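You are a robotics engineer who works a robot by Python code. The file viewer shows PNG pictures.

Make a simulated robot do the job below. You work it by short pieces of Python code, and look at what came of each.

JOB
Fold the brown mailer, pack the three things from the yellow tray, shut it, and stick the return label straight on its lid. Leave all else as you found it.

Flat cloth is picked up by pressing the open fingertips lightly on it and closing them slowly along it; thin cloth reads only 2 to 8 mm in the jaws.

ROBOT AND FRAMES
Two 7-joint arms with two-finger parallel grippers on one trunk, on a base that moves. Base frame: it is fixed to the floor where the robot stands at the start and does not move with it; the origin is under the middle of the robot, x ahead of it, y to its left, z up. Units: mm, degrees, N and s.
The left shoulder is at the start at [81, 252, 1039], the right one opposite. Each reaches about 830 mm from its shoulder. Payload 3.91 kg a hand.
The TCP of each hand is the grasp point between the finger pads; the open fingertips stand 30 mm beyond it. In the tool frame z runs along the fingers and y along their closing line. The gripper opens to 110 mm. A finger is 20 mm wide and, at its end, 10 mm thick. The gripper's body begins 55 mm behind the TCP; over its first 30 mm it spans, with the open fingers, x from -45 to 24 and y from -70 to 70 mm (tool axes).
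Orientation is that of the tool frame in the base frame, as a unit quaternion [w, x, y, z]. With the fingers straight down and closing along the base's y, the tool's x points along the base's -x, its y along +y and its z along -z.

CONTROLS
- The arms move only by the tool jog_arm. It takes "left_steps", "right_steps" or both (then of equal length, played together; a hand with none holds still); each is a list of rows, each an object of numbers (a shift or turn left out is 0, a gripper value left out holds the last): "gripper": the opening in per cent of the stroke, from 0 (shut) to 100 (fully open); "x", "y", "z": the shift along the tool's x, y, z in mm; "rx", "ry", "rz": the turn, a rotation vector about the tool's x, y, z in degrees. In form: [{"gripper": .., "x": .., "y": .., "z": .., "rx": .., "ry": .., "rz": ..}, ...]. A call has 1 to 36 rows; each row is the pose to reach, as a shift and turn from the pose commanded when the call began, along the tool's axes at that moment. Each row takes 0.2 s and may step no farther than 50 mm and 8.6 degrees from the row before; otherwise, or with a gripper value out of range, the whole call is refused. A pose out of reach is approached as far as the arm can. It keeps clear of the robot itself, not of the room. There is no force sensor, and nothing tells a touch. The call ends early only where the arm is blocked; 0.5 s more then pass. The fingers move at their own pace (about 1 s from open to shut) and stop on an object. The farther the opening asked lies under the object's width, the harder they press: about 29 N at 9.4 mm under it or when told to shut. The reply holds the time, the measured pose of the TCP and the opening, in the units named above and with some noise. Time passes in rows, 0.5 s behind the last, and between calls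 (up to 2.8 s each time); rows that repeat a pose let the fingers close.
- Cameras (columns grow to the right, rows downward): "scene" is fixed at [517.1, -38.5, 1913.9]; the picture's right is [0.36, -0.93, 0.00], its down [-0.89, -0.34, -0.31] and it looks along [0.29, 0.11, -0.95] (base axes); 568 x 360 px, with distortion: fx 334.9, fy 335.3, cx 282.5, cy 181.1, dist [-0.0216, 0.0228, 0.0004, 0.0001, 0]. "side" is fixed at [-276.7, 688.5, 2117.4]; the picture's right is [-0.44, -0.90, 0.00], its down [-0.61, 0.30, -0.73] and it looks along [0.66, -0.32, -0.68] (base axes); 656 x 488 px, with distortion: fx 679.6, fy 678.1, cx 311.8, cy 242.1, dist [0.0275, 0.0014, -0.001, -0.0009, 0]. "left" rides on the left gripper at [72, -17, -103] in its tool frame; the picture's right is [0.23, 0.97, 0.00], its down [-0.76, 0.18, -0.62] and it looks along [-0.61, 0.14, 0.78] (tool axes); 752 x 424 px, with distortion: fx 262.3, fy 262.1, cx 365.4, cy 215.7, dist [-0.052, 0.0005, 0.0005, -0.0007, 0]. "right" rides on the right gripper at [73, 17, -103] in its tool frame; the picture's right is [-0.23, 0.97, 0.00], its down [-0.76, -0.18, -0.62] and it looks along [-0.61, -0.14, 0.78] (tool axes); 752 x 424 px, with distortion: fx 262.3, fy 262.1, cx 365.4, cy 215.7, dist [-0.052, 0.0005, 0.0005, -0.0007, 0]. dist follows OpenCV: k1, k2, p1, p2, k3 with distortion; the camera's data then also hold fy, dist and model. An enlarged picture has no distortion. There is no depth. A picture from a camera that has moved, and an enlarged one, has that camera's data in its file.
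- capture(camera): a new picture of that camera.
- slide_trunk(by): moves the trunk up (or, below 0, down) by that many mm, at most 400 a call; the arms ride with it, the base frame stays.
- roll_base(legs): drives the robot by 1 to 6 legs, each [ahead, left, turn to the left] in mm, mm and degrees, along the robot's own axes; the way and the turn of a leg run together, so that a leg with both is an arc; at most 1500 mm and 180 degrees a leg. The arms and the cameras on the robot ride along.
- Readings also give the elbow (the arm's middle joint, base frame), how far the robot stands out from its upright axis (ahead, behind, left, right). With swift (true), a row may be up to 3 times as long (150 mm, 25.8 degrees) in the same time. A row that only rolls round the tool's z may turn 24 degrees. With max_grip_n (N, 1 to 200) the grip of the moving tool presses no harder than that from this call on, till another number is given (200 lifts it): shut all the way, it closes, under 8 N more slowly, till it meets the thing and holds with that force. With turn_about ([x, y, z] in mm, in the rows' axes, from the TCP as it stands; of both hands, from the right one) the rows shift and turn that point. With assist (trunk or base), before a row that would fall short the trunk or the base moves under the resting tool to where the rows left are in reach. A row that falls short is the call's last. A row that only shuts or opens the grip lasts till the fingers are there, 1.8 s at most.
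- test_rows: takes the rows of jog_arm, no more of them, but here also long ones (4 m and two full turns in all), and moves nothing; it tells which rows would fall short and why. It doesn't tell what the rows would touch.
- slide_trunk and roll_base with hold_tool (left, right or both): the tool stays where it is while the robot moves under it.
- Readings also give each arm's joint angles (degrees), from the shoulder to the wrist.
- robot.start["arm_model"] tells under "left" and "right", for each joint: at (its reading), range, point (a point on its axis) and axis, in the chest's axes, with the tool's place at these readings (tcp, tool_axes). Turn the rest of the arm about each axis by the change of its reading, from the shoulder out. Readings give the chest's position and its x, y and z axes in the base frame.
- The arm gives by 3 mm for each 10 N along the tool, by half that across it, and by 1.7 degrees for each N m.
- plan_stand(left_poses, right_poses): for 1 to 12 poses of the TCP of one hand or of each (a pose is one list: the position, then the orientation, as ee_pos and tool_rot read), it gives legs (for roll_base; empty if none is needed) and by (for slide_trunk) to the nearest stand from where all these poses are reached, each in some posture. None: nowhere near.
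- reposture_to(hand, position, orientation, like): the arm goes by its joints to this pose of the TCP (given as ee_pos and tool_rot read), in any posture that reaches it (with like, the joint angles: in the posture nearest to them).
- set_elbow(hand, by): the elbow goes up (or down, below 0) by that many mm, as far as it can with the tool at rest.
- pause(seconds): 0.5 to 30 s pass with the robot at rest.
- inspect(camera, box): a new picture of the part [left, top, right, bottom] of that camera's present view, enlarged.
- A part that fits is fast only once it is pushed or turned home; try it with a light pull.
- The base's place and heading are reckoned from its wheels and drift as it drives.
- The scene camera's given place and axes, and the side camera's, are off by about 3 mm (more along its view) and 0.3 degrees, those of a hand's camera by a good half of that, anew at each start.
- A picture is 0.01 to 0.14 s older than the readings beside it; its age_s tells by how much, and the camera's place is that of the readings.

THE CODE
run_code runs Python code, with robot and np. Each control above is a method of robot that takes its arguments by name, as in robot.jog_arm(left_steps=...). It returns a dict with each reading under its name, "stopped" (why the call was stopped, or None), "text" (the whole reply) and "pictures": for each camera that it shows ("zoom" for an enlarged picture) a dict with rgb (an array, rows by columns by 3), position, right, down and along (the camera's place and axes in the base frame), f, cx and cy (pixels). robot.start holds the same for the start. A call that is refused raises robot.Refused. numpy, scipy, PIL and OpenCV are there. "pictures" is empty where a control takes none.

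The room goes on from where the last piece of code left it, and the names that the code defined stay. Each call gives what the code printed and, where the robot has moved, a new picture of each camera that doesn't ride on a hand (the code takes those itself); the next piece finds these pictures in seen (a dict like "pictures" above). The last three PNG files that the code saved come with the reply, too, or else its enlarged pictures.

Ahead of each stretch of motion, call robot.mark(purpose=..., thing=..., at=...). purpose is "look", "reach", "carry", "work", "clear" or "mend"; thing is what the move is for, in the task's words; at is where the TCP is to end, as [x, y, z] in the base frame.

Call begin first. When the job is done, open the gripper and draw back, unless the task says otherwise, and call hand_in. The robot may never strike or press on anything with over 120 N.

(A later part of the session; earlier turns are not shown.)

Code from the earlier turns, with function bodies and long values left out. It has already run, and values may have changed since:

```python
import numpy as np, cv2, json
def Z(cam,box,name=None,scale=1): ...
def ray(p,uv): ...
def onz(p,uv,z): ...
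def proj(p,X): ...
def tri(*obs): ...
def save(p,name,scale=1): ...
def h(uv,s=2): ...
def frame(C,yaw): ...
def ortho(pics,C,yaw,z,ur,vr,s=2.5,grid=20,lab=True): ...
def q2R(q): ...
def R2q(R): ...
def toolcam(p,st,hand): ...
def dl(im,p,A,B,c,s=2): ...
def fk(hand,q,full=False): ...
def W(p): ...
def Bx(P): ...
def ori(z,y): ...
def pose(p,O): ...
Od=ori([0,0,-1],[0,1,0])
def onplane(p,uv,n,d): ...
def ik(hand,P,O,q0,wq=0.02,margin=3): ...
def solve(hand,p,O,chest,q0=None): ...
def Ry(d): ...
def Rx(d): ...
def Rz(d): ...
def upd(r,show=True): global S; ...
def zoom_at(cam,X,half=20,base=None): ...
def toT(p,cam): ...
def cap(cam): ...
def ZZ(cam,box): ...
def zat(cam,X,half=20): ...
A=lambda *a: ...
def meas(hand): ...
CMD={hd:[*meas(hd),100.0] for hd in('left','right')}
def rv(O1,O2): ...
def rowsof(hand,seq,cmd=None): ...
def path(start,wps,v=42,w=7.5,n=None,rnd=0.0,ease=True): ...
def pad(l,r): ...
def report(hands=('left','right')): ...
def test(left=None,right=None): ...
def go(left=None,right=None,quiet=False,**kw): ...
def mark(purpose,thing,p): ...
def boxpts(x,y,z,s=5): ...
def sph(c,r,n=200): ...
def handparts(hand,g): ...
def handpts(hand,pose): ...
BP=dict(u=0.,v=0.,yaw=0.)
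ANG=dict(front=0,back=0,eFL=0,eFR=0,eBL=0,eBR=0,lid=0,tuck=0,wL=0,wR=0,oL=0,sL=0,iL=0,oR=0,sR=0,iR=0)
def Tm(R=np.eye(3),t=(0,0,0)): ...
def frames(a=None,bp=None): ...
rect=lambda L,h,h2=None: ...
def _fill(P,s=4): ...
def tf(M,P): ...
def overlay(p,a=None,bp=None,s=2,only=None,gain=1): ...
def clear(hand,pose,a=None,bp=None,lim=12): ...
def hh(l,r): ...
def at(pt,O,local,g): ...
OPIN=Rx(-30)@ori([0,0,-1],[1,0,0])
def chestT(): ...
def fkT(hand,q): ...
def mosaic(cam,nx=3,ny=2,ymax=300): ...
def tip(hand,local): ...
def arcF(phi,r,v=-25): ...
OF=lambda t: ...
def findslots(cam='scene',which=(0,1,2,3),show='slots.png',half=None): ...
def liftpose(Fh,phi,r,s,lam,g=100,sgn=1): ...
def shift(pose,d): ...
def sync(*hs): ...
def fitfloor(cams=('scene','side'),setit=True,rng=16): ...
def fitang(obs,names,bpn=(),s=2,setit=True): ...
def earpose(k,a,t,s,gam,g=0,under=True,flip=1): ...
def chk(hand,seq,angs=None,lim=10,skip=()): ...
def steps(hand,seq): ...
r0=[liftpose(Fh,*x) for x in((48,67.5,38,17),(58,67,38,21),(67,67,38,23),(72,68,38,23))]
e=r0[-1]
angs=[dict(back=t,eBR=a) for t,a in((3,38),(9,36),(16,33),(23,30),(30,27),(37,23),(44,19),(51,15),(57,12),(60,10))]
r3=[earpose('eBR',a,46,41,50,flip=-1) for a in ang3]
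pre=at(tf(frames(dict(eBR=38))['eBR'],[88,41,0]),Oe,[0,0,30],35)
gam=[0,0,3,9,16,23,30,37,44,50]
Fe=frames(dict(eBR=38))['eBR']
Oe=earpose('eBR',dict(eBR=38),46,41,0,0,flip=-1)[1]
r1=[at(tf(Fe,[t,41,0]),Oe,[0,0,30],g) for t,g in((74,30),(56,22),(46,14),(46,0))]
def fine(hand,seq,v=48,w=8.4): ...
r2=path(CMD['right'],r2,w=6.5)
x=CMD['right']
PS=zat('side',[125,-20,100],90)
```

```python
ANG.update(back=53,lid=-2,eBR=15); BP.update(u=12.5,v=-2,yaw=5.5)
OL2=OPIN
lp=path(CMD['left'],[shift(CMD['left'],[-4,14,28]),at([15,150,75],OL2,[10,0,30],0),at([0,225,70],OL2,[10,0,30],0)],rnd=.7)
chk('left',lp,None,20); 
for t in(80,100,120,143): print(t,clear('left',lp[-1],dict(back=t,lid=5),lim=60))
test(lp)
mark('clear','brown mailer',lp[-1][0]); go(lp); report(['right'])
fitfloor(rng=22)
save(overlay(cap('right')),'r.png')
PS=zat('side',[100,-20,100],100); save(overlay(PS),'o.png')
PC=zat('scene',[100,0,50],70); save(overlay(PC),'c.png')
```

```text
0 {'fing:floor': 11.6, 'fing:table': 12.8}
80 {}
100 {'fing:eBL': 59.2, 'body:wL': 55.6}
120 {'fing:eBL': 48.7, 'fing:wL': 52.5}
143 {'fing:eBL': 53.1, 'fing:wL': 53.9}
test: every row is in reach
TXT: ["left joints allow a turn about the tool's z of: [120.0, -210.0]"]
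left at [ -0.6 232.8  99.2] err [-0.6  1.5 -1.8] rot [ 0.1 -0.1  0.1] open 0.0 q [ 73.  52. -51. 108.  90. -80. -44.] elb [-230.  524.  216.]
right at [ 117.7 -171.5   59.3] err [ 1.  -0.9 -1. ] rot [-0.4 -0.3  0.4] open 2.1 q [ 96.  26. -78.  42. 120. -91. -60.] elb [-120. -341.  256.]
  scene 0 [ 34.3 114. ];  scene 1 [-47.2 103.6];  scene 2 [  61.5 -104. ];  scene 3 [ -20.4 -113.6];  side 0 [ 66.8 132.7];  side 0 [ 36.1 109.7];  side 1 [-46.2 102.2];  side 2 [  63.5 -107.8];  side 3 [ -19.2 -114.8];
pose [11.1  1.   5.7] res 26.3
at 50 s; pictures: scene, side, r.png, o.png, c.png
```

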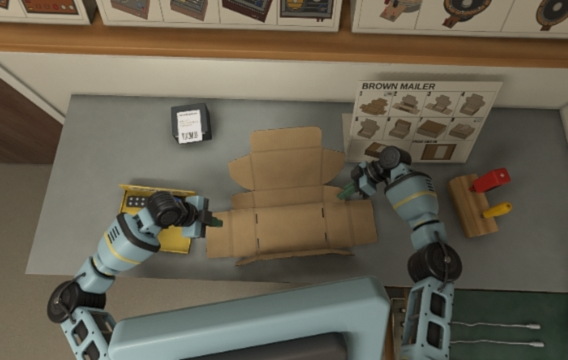

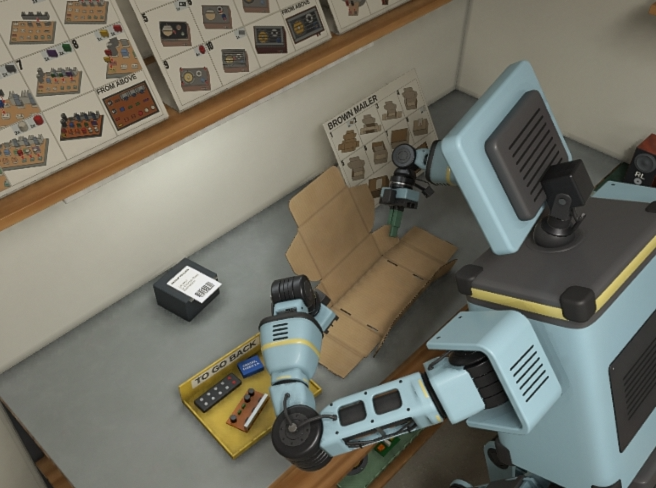

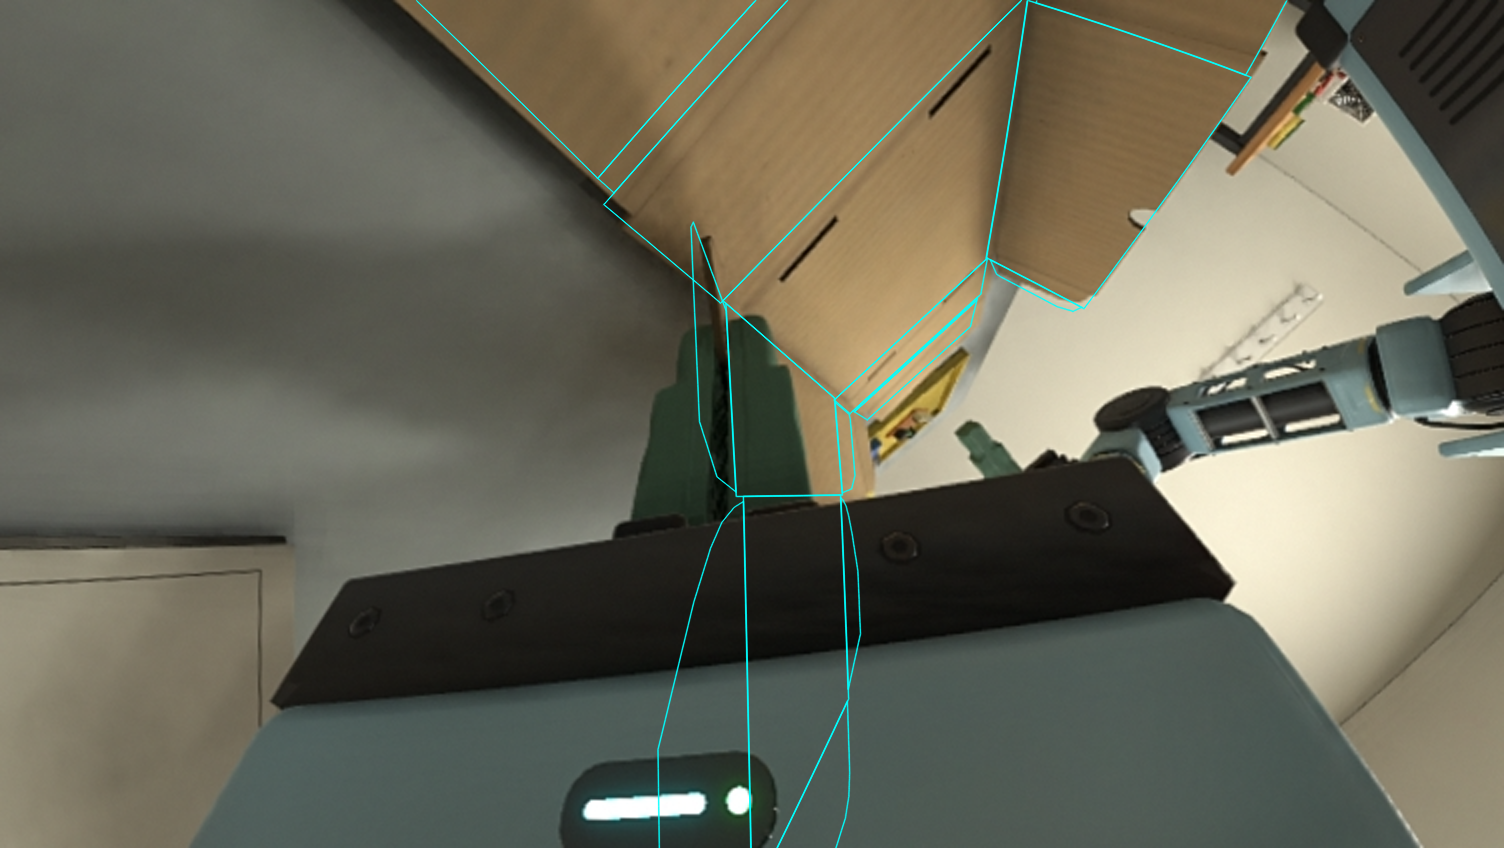

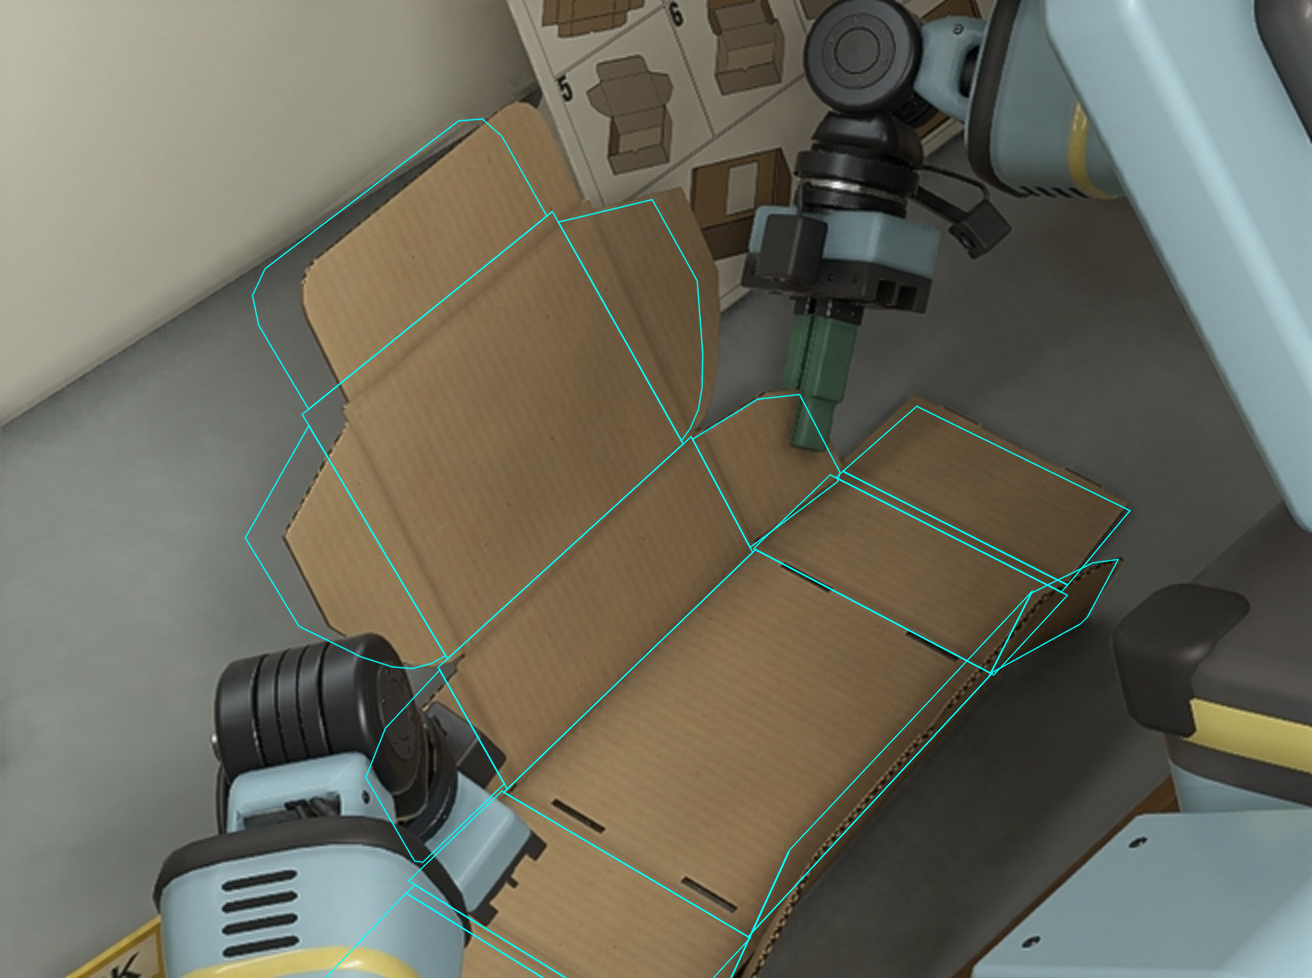

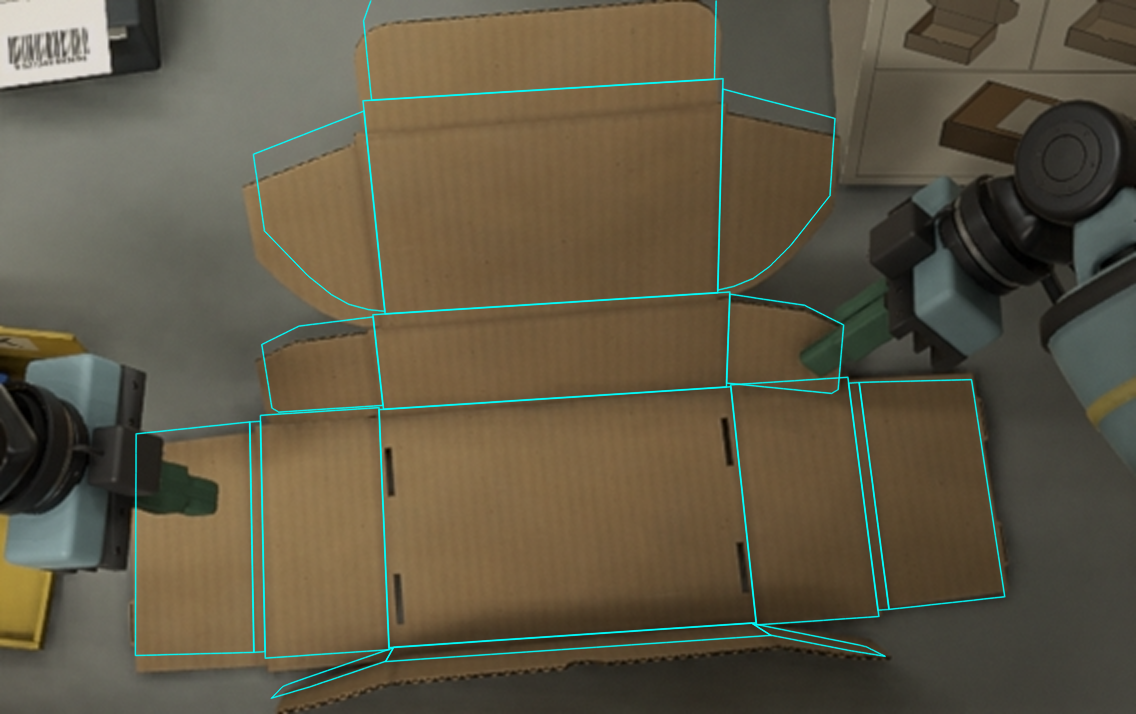

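```python
BP.update(u=7,v=0,yaw=7,w=2,ry=-2,rx=0); ANG.update(back=55)
ob=[(PS,(578,815),'floor',(40.5,109.2,1.25)),(PS,(709,894),'floor',(-40.5,109.2,1.25)),(PS,(805,577),'floor',(40.5,-109.2,1.25)),(PS,(931,646),'floor',(-40.5,-109.2,1.25)),
(PC,(390,472),'floor',(40.5,109.2,1.25)),(PC,(399,599),'floor',(-40.5,109.2,1.25)),(PC,(727.5,441),'floor',(40.5,-109.2,1.25)),(PC,(742.5,567),'floor',(-40.5,-109.2,1.25)),
(PS,(344,408),'lid',(149.7,105)),(PS,(588,199),'lid',(149.7,-105)),(PS,(284,536),'wL',(67.5,-119)),(PC,(243,186),'wL',(67.5,-119)),(PS,(680,188),'wR',(67.5,119)),(PS,(798,390),'eBR',(72,59)),(PC,(836,326),'eBR',(72,59))]
fitang(ob,['back','lid','eBR'],['u','v','yaw','w','ry','rx'])
Fe=frames()['eBR']; G=np.linalg.inv(Fe)@Tm(meas('right')[1],meas('right')[0]); print(G.round(2).tolist(), tf(G,[0,0,30]))
print(tf(frames()['back'],[[0,-112.7],[0,112.7]]), tf(frames()['front'],[[0,112.7],[0,-112.7]]))
```

```text
{'back': 47.3, 'lid': 13.7, 'eBR': 22.7, 'u': 6.9, 'v': 0.4, 'yaw': 7.3, 'w': 3.9, 'ry': -2.7, 'rx': 0.5} res mm [-0.1 -0.1  0.2 -0.4 -0.2  0.6  0.   0.2 -0.7 -0.3 -0.4 -0.  -0.9 -0.2 -0.2 -0.3  1.   0.4  0.4  1.  -0.4 -0.2 -0.2  0.1 -1.4  1.   1.5 -1.8  1.8
 -0.5]
[[0.69, 0.14, -0.71, 76.02], [-0.69, -0.15, -0.7, 49.2], [-0.21, 0.98, -0.0, -3.19], [0.0, 0.0, 0.0, 1.0]] [54.7 28.1 -3.3]
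[[  97.2 -101.7    5.3]
 [  68.6  121.9    7.2]] [[ -54.8 -121.1   -2. ]
 [ -83.4  102.5   -0. ]]
at 50 s; pictures: none, as the robot has not moved
```

```python
PA=zat('side',[130,-130,50],30); save(overlay(PA,gain=1.4),'a.png')
PB=zat('scene',[130,-130,50],30); save(overlay(PB,gain=1.6),'b.png')
PD=zat('scene',[110,130,50],30); save(overlay(PD,gain=1.6),'c.png')
```

```text
at 50 s; pictures: a.png, b.png, c.png
```

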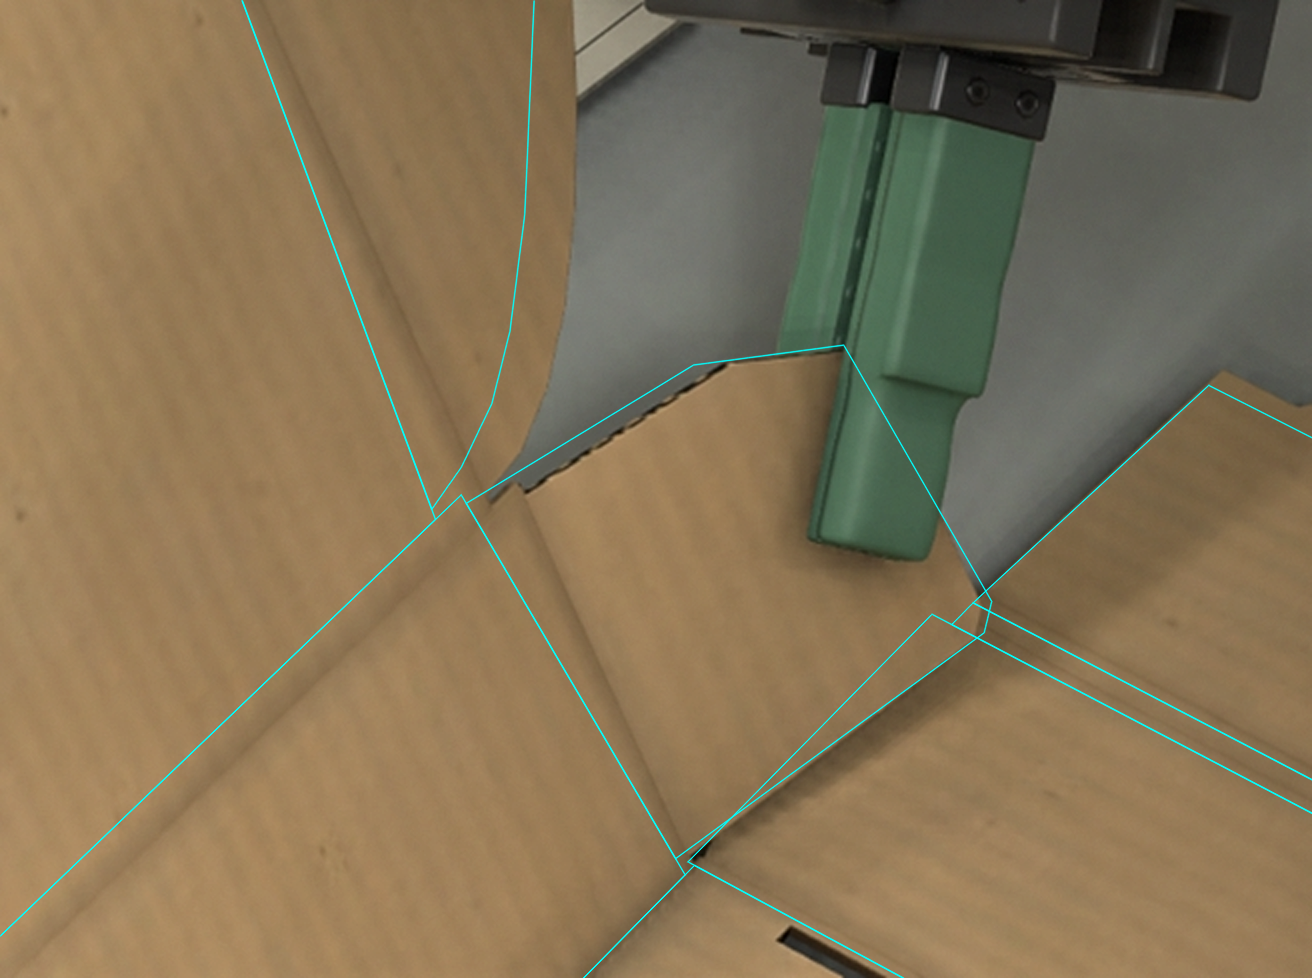

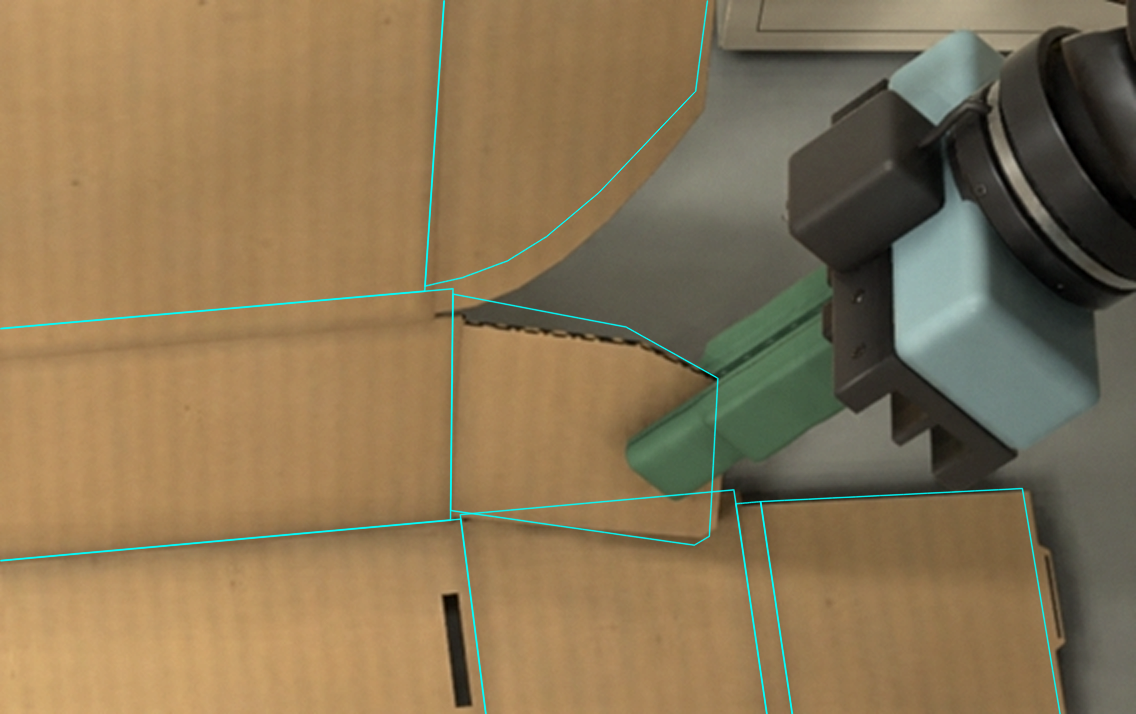

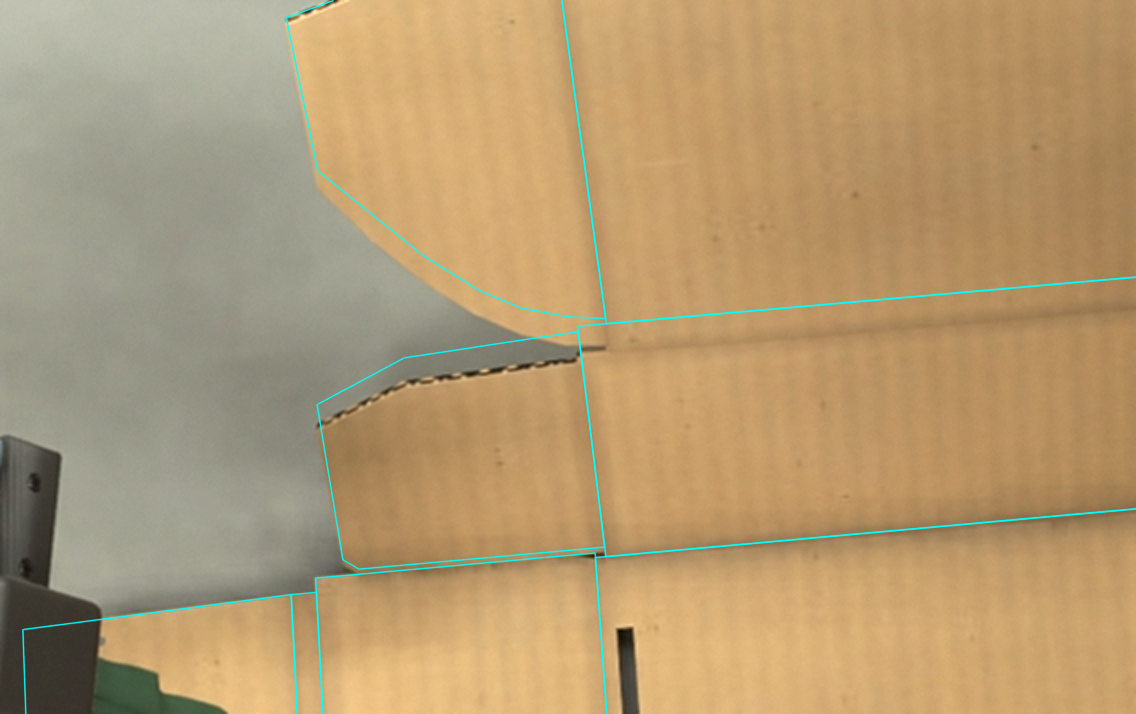

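```python
ob2=ob[:13]+[(PA,(516,483),'back',(76.7,-112.7)),(PB,(462,315),'back',(76.7,-112.7)),(PD,(580,352),'back',(76.7,112.7)),(PA,(729,364),'eBR',(47,71.5)),(PB,(638,343),'eBR',(47,71.5)),(PB,(716,527),'eBR',(72,7))]
fitang(ob2,['back','lid','eBR'],['u','v','yaw','w','ry','rx'])
Fe=frames()['eBR']; G=np.linalg.inv(Fe)@Tm(meas('right')[1],meas('right')[0]); print(G.round(2).tolist(), tf(G,[0,0,30]))
print(tf(frames()['back'],[[0,-112.7],[0,112.7]]), tf(frames()['front'],[[0,112.7],[0,-112.7]]))
sync('right')
B0=dict(BP); A0=dict(ANG)
def held(a,bp,G,k='eBR',g=0):
    M=frames(a,bp)[k]@G; return (M[:3,3],M[:3,:3],g)
ths=[A0['back']+4]+list(np.arange(A0['back']+10,134,7))+[137,141]
r3=[];an3=[];bp3=[]
for t in ths:
    k=np.interp(t,[A0['back'],100],[0,1])
    bp=dict(u=B0['u'],v=B0['v'],yaw=B0['yaw']+(3-B0['yaw'])*k,w=B0['w']*(1-k)+1.2*k,ry=B0['ry']*(1-k)-.9*k,rx=B0['rx']*(1-k))
    a=dict(back=t,eBR=np.interp(t,[A0['back'],90,122,141],[A0['eBR'],2,-2,-9]),lid=2); r3.append(held(a,bp,G));an3.append(a);bp3.append(bp)
print(steps('right',r3)); test(None,r3)
for x,a,bp in list(zip(r3,an3,bp3))[-4:]: print(a,clear('right',x,a,bp,20),clear('left',CMD['left'],a,bp,40))
```

```text
{'back': 56.0, 'lid': 0.5, 'eBR': 14.8, 'u': 7.0, 'v': -0.1, 'yaw': 7.1, 'w': 3.3, 'ry': -2.7, 'rx': 0.2} res mm [-0.1  0.3  0.1  0.   0.4  0.3  0.5  0.1  0.1 -0.4  0.1 -0.3 -0.2  0.   0.3 -0.1 -0.2 -0.  -0.3 -0.1  0.  -0.4 -0.2  0.4  0.1 -0.6 -0.4  0.5  0.
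 -0.1 -0.1  0.   0.1  0.1  0.1  0.3 -0.2 -0.2]
[[0.74, 0.02, -0.68, 73.17], [-0.68, -0.01, -0.74, 52.47], [-0.02, 1.0, 0.01, -0.64], [0.0, 0.0, 0.0, 1.0]] [52.9 30.4 -0.4]
[[  97.1 -102.4    5.3]
 [  69.   121.2    5.9]] [[ -55.  -121.5   -1.9]
 [ -83.   102.2   -1.2]]
('max step', np.float64(7.0), np.float64(8.5))
test: every row is in reach
{'back': np.float64(121.98992570450861), 'eBR': np.float64(-1.998740713063576), 'lid': 2} {'fing:eBR': 0.3, 'fing:oR': 16.2, 'fing:table': 19.5} {}
{'back': np.float64(128.9899257045086), 'eBR': np.float64(-4.575235785871592), 'lid': 2} {'fing:eBR': 0.3, 'fing:oR': 15.6, 'fing:table': 18.8} {}
{'back': 137, 'eBR': np.float64(-7.526315789473684), 'lid': 2} {'fing:eBR': 0.3, 'fing:oR': 15.1, 'fing:table': 18.4} {}
{'back': 141, 'eBR': np.float64(-9.0), 'lid': 2} {'fing:eBR': 0.3, 'fing:oR': 15.0, 'fing:table': 18.3} {}
at 50 s; pictures: scene, side
```

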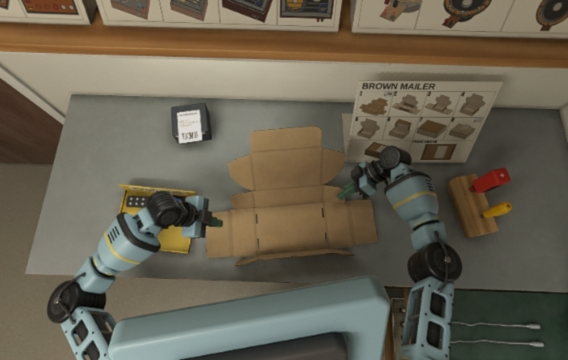

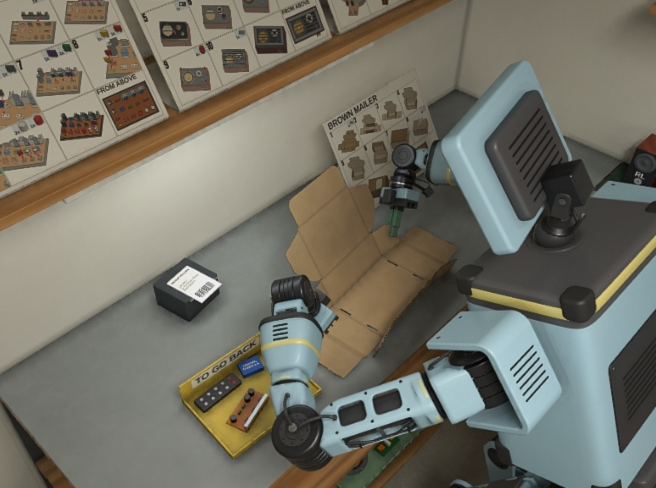

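```python
r3=[];an3=[];bp3=[]
for t in ths:
    k=np.interp(t,[A0['back'],100],[0,1])
    bp=dict(u=B0['u'],v=B0['v'],yaw=B0['yaw'],w=B0['w']*(1-k)+1.0*k,ry=B0['ry']*(1-k)-.75*k,rx=0)
    a=dict(back=t,eBR=np.interp(t,[A0['back'],90,122,141],[A0['eBR'],2,-2,-9]),lid=2); r3.append(held(a,bp,G));an3.append(a);bp3.append(bp)
r3=fine('right',r3); print(steps('right',r3))
mark('work','brown mailer back wall',r3[-1][0]); go(None,r3)
ANG.update(an3[-1]); BP.update(bp3[-1])
save(overlay(cap('right')),'r.png')
PS=zat('side',[0,0,80],100); save(overlay(PS),'o.png')
save(overlay(cap('left')),'l.png')
```

```text
('max step', np.float64(5.3), np.float64(7.5))
TXT: ["right joints allow a turn about the tool's z of: [330.0, -60.0]"]
right at [  71.3 -177.9   44.7] err [-1.3  0.3  2. ] rot [-0.  -0.4  0. ] open 2.6 q [  71.   56.  -67.   98.  103.  -30. -113.] elb [-255. -485.  213.]
at 54 s; pictures: scene, side, r.png, o.png, l.png
```

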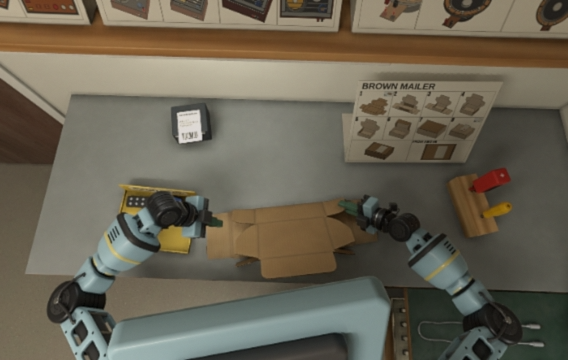

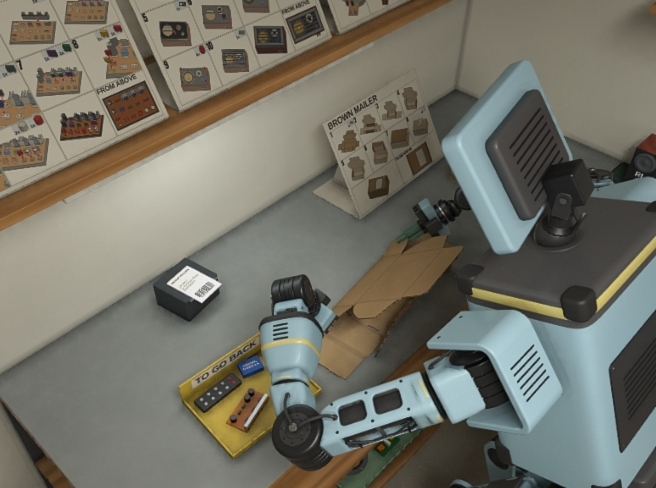

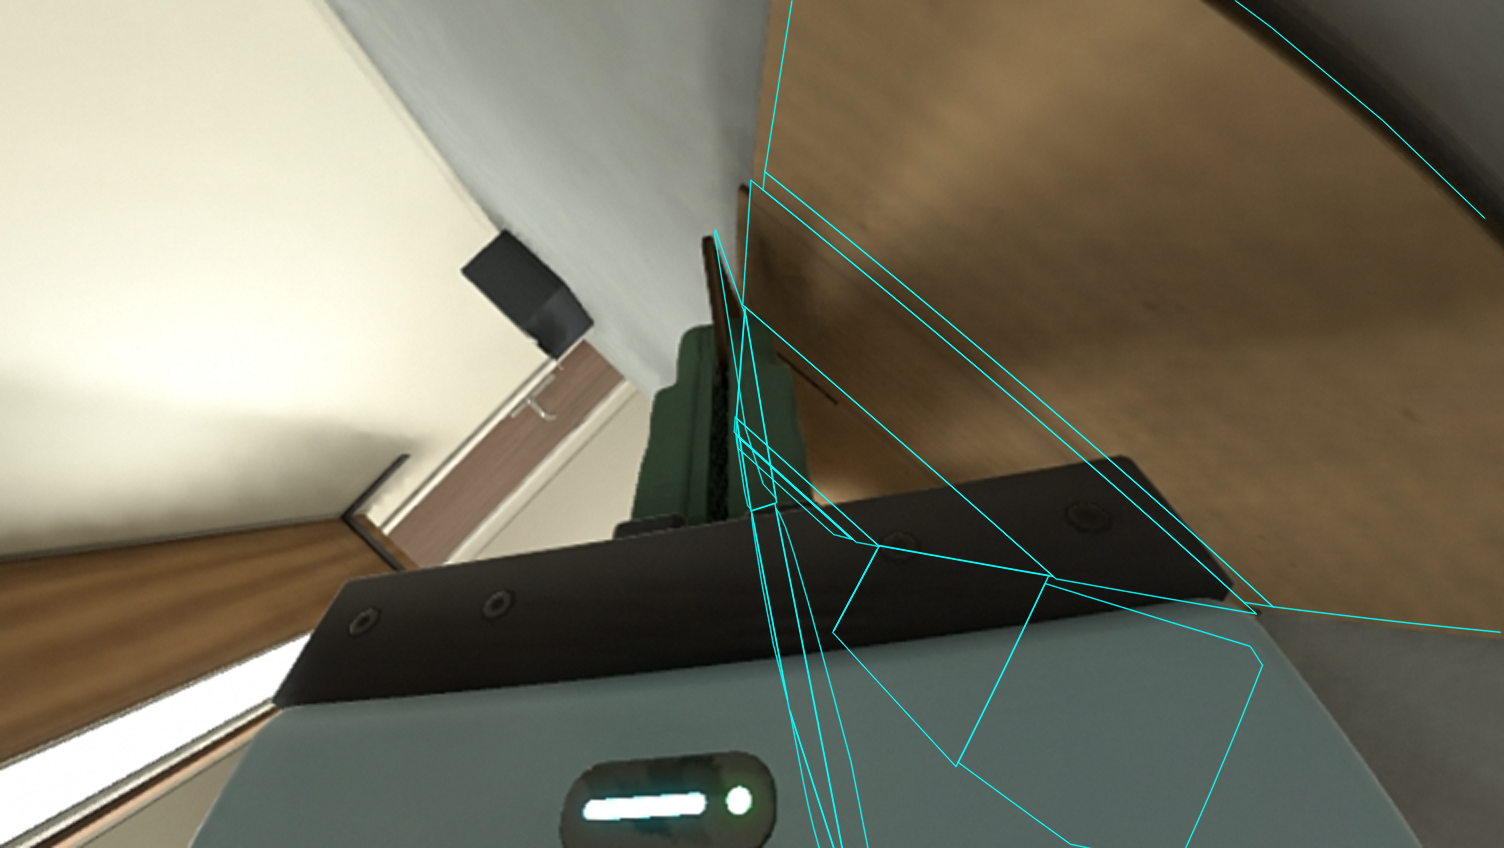

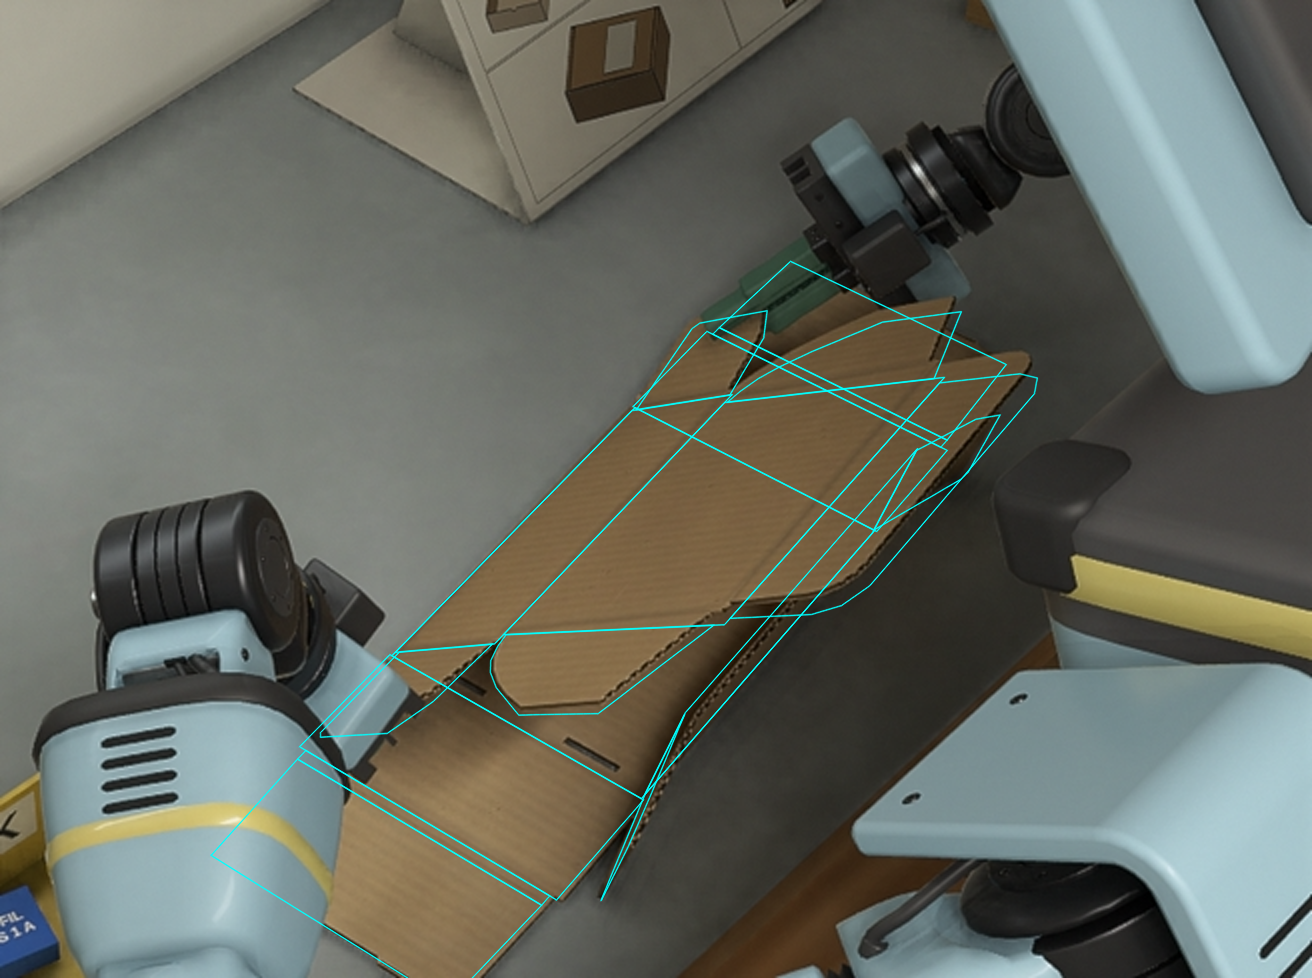

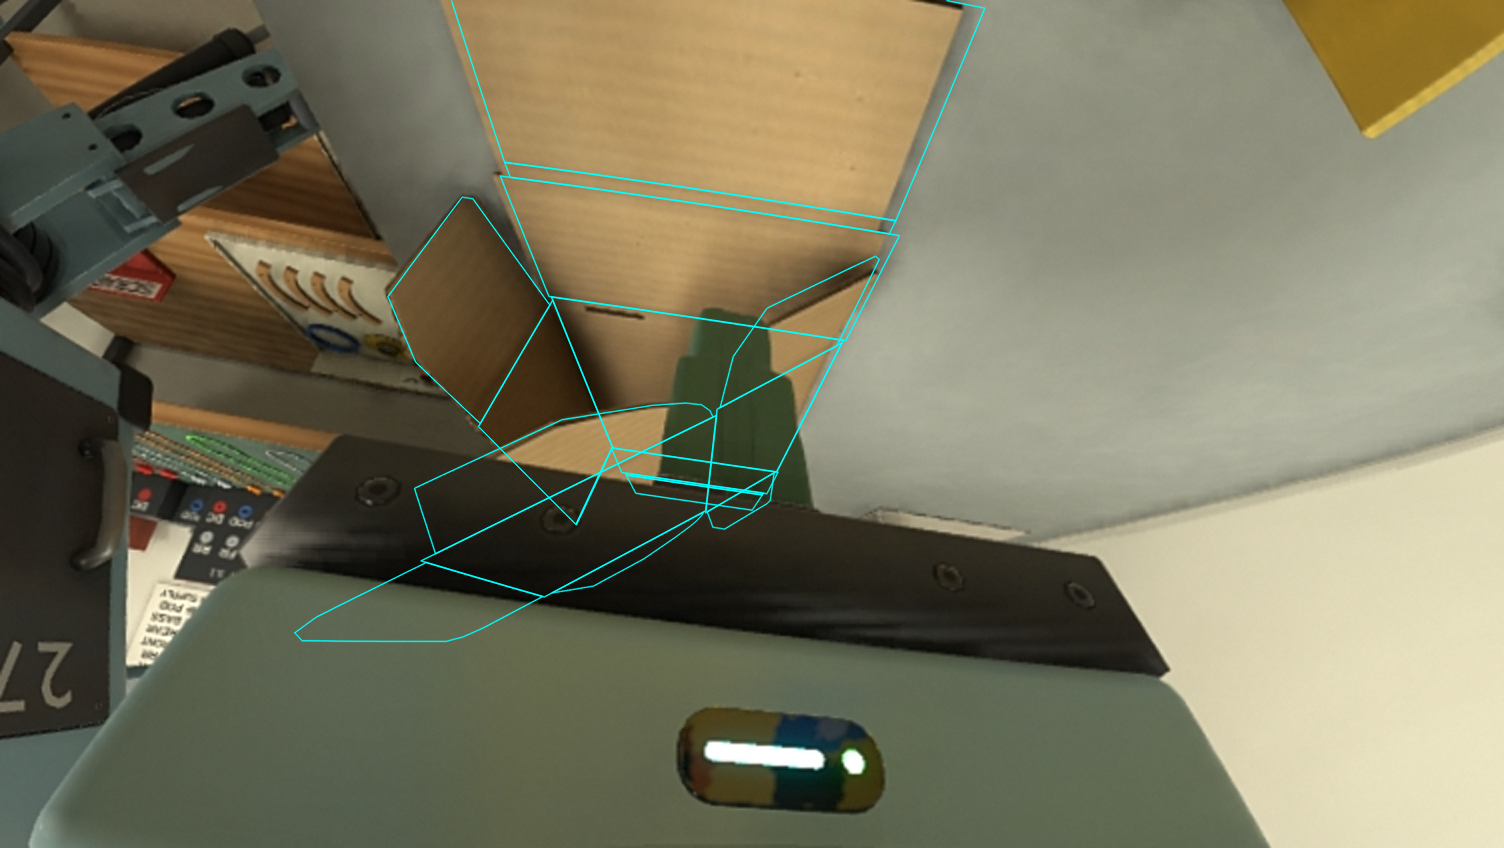

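```python
r3=[];an3=[]
for t,al in((145,-13),(149,-17),(152,-19)):
    a=dict(back=t,eBR=al,lid=2); r3.append(shift(held(a,bp3[-1],G),[0,0,-1]));an3.append(a)
print(steps('right',r3),clear('right',r3[-1],an3[-1],None,20))
mark('work','brown mailer back wall',r3[-1][0]); go(None,r3)
ANG.update(an3[-1])
save(overlay(cap('right')),'r.png')
PS=zat('side',[0,0,80],100); save(overlay(PS),'o.png')
save(overlay(cap('left')),'l.png')
```

```text
('max step', np.float64(2.3), np.float64(5.7)) {'fing:eBR': 0.3, 'fing:oR': 19.6}
TXT: ["right joints allow a turn about the tool's z of: [340.0, -50.0]"]
right at [  69.5 -176.7   49.1] err [-1.  -1.4  3.6] rot [-0.  -0.9  0.3] open 4.9 q [  70.   56.  -67.  100.   97.  -28. -121.] elb [-264. -491.  212.]
at 55 s; pictures: scene, side, r.png, o.png, l.png
```

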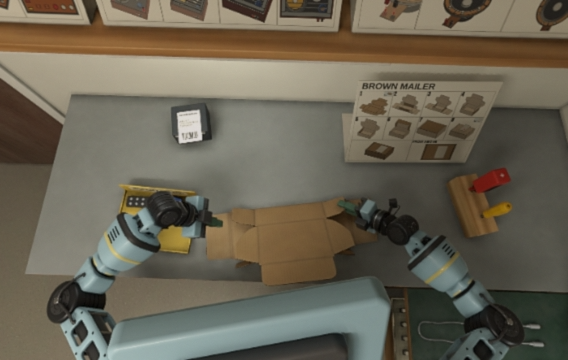

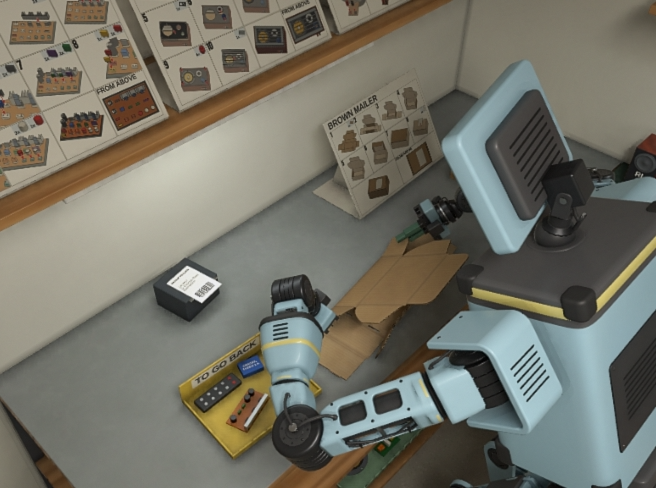

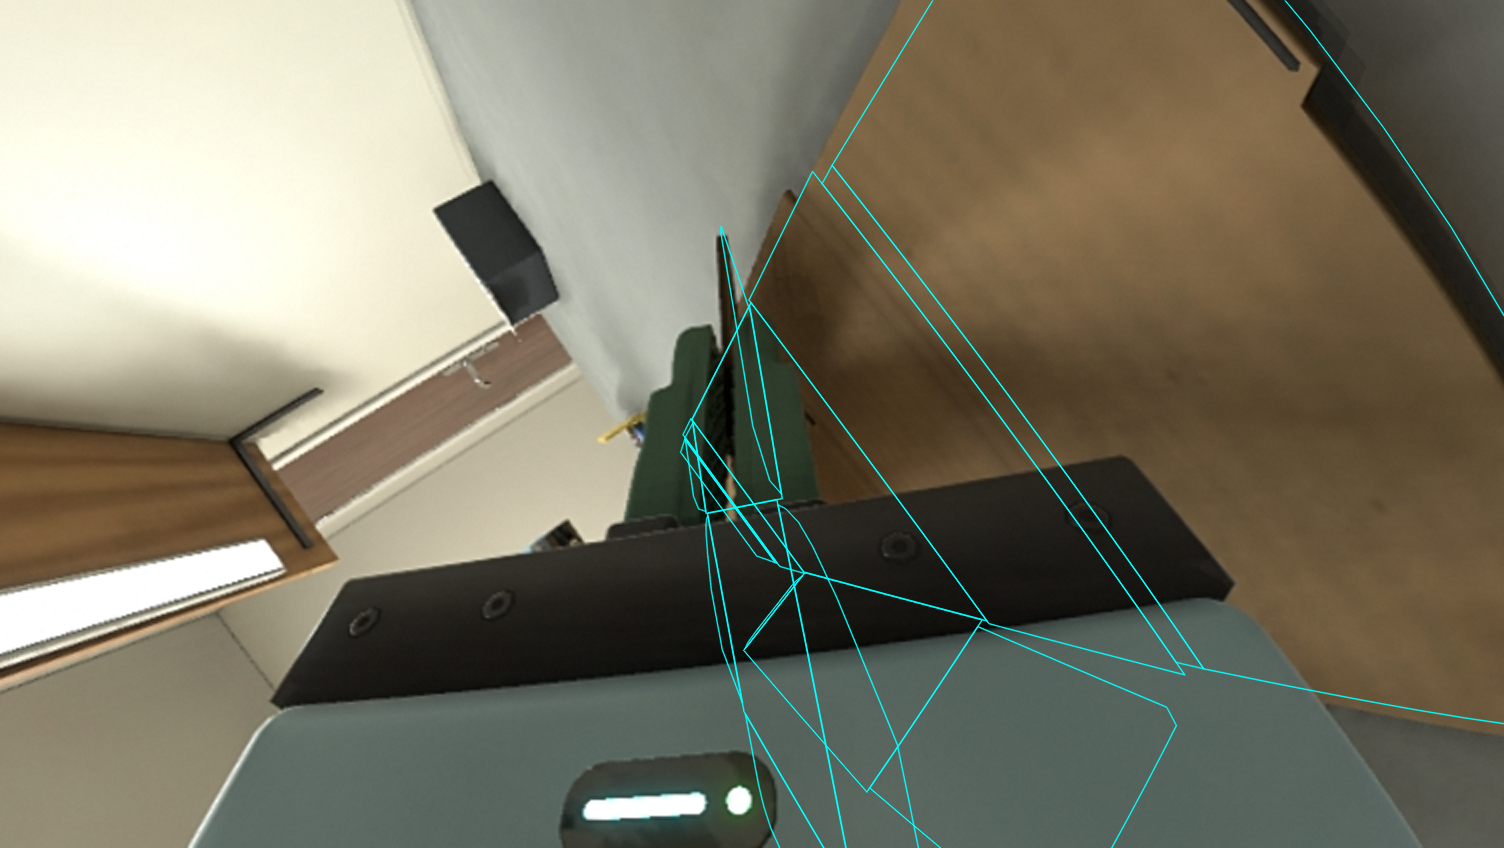

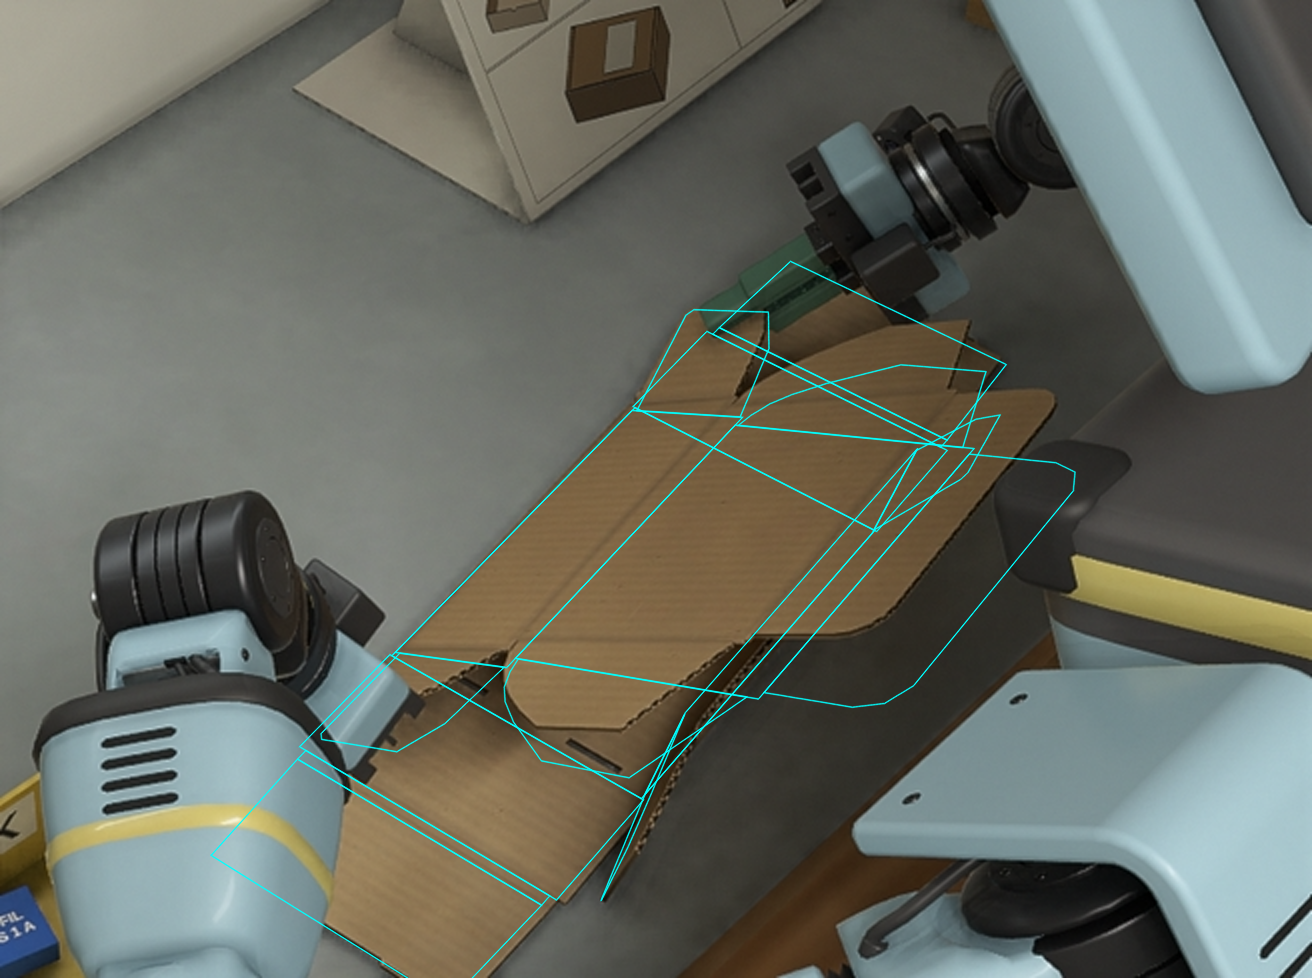

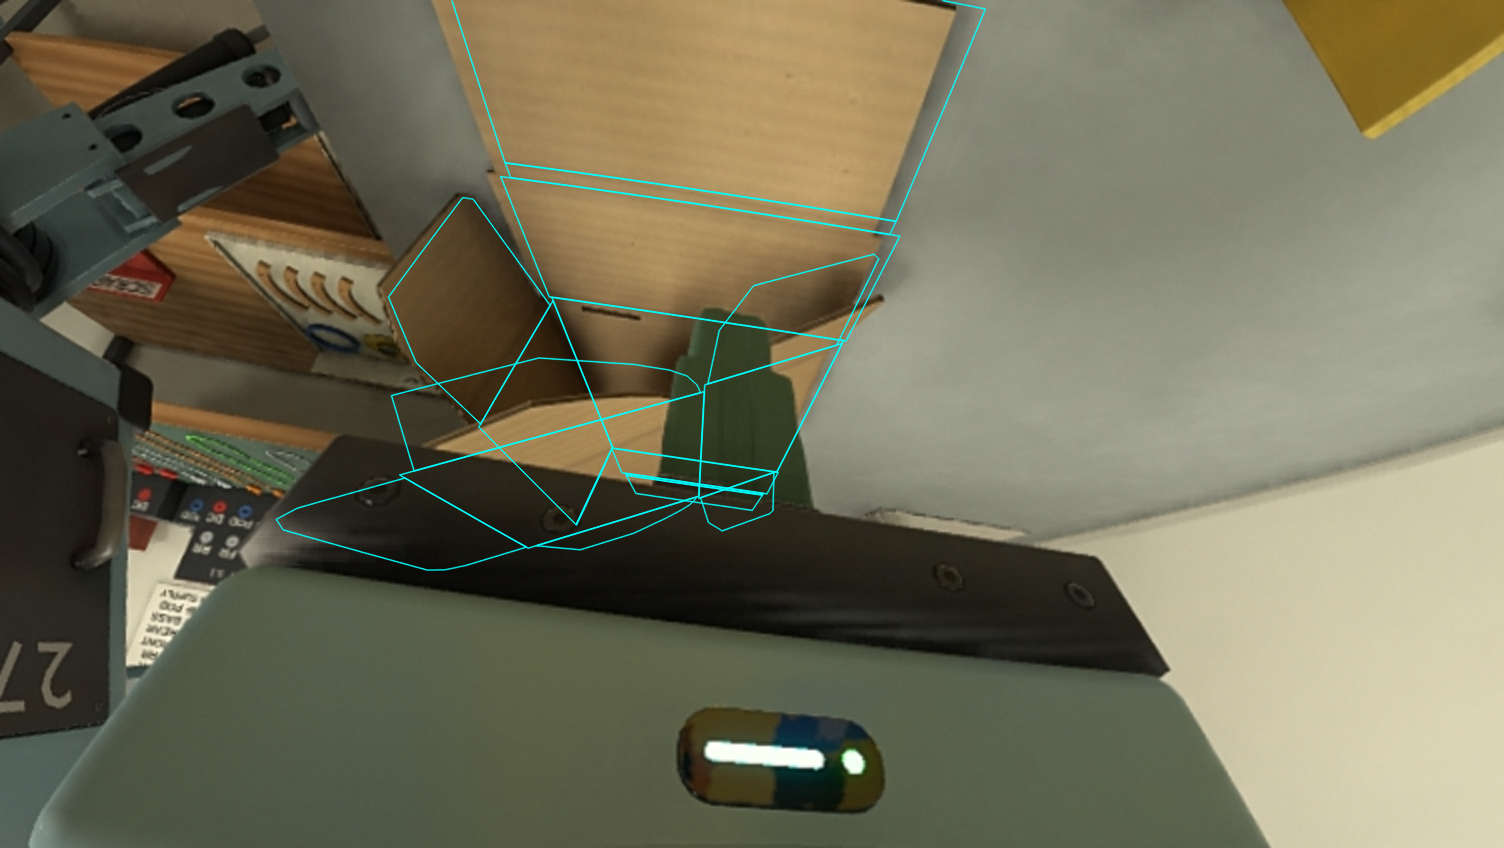

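```python
bpN=dict(u=6.5,v=0,yaw=7.1,w=0.8,ry=-.6,rx=0)
an4=[dict(back=t,eBR=np.interp(t,[77,120,141,148],[6,0,-9,-15]),lid=1) for t in (146,140,133,125.5,118,110,102,94,87,81,77)]
r4=[held(a,bpN,G) for a in an4]; r4[0]=shift(r4[0],[0,0,-1])
r4=fine('right',r4); print(len(r4),steps('right',r4))
BP.update(bpN); ANG.update(an4[-1]); ANG['eBL']=-12
OPL=Rz(7)@Rx(-38)@ori([0,0,-1],[1,0,0])
pinpt=tf(frames()['floor'],[0,45,1.25])
lp=[CMD['left']]*6+path(CMD['left'],[at(pinpt+A(-5,70,60),OPL,[10,0,30],0),at(pinpt+A(0,0,12),OPL,[10,0,30],0)],v=35,rnd=.7)
an=an4+[an4[-1]]*20
chk('left',lp,an,20); print(hh(lp,r4)); test(lp,r4)
mark('work','brown mailer back wall',r4[-1][0]); go(lp,r4)
fitfloor(rng=14)
PS=zat('side',[50,0,100],110); save(overlay(PS),'o.png')
PC=zat('scene',[50,0,50],70); save(overlay(PC),'c.png')
```

```text
12 ('max step', np.float64(5.9), np.float64(8.2))
   7 {'body:wL': 15.2}
   11 {'fing:floor': 20.0}
   12 {'fing:floor': 13.2, 'fing:table': 15.3}
[363. 364. 365. 366. 367. 368. 351. 317. 284. 253. 225. 205. 196.]
test: every row is in reach
TXT: ["left joints allow a turn about the tool's z of: [150.0, -230.0]", "right joints allow a turn about the tool's z of: [260.0, -100.0]"]
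left at [-1.5 56.  43.6] err [-1.1  0.9  1. ] rot [ 0.3 -0.4 -0.1] open 0.0 q [ 70.  30. -60. 104.  70. -67. -24.] elb [-188.  423.  147.]
right at [ 109.4 -171.    53.8] err [-0.5  3.1  0.7] rot [ 0.   0.5 -0.5] open 2.1 q [ 92.  34. -76.  59. 117. -79. -72.] elb [-147. -388.  246.]
  scene 2 [ 60.6 -99.3];  scene 3 [ -21.2 -104. ];  side 2 [  61.2 -100.4];  side 3 [ -20.6 -104.6];
pose [14.1  7.   3.1] res 0.8
at 58 s; pictures: scene, side, o.png, c.png
```

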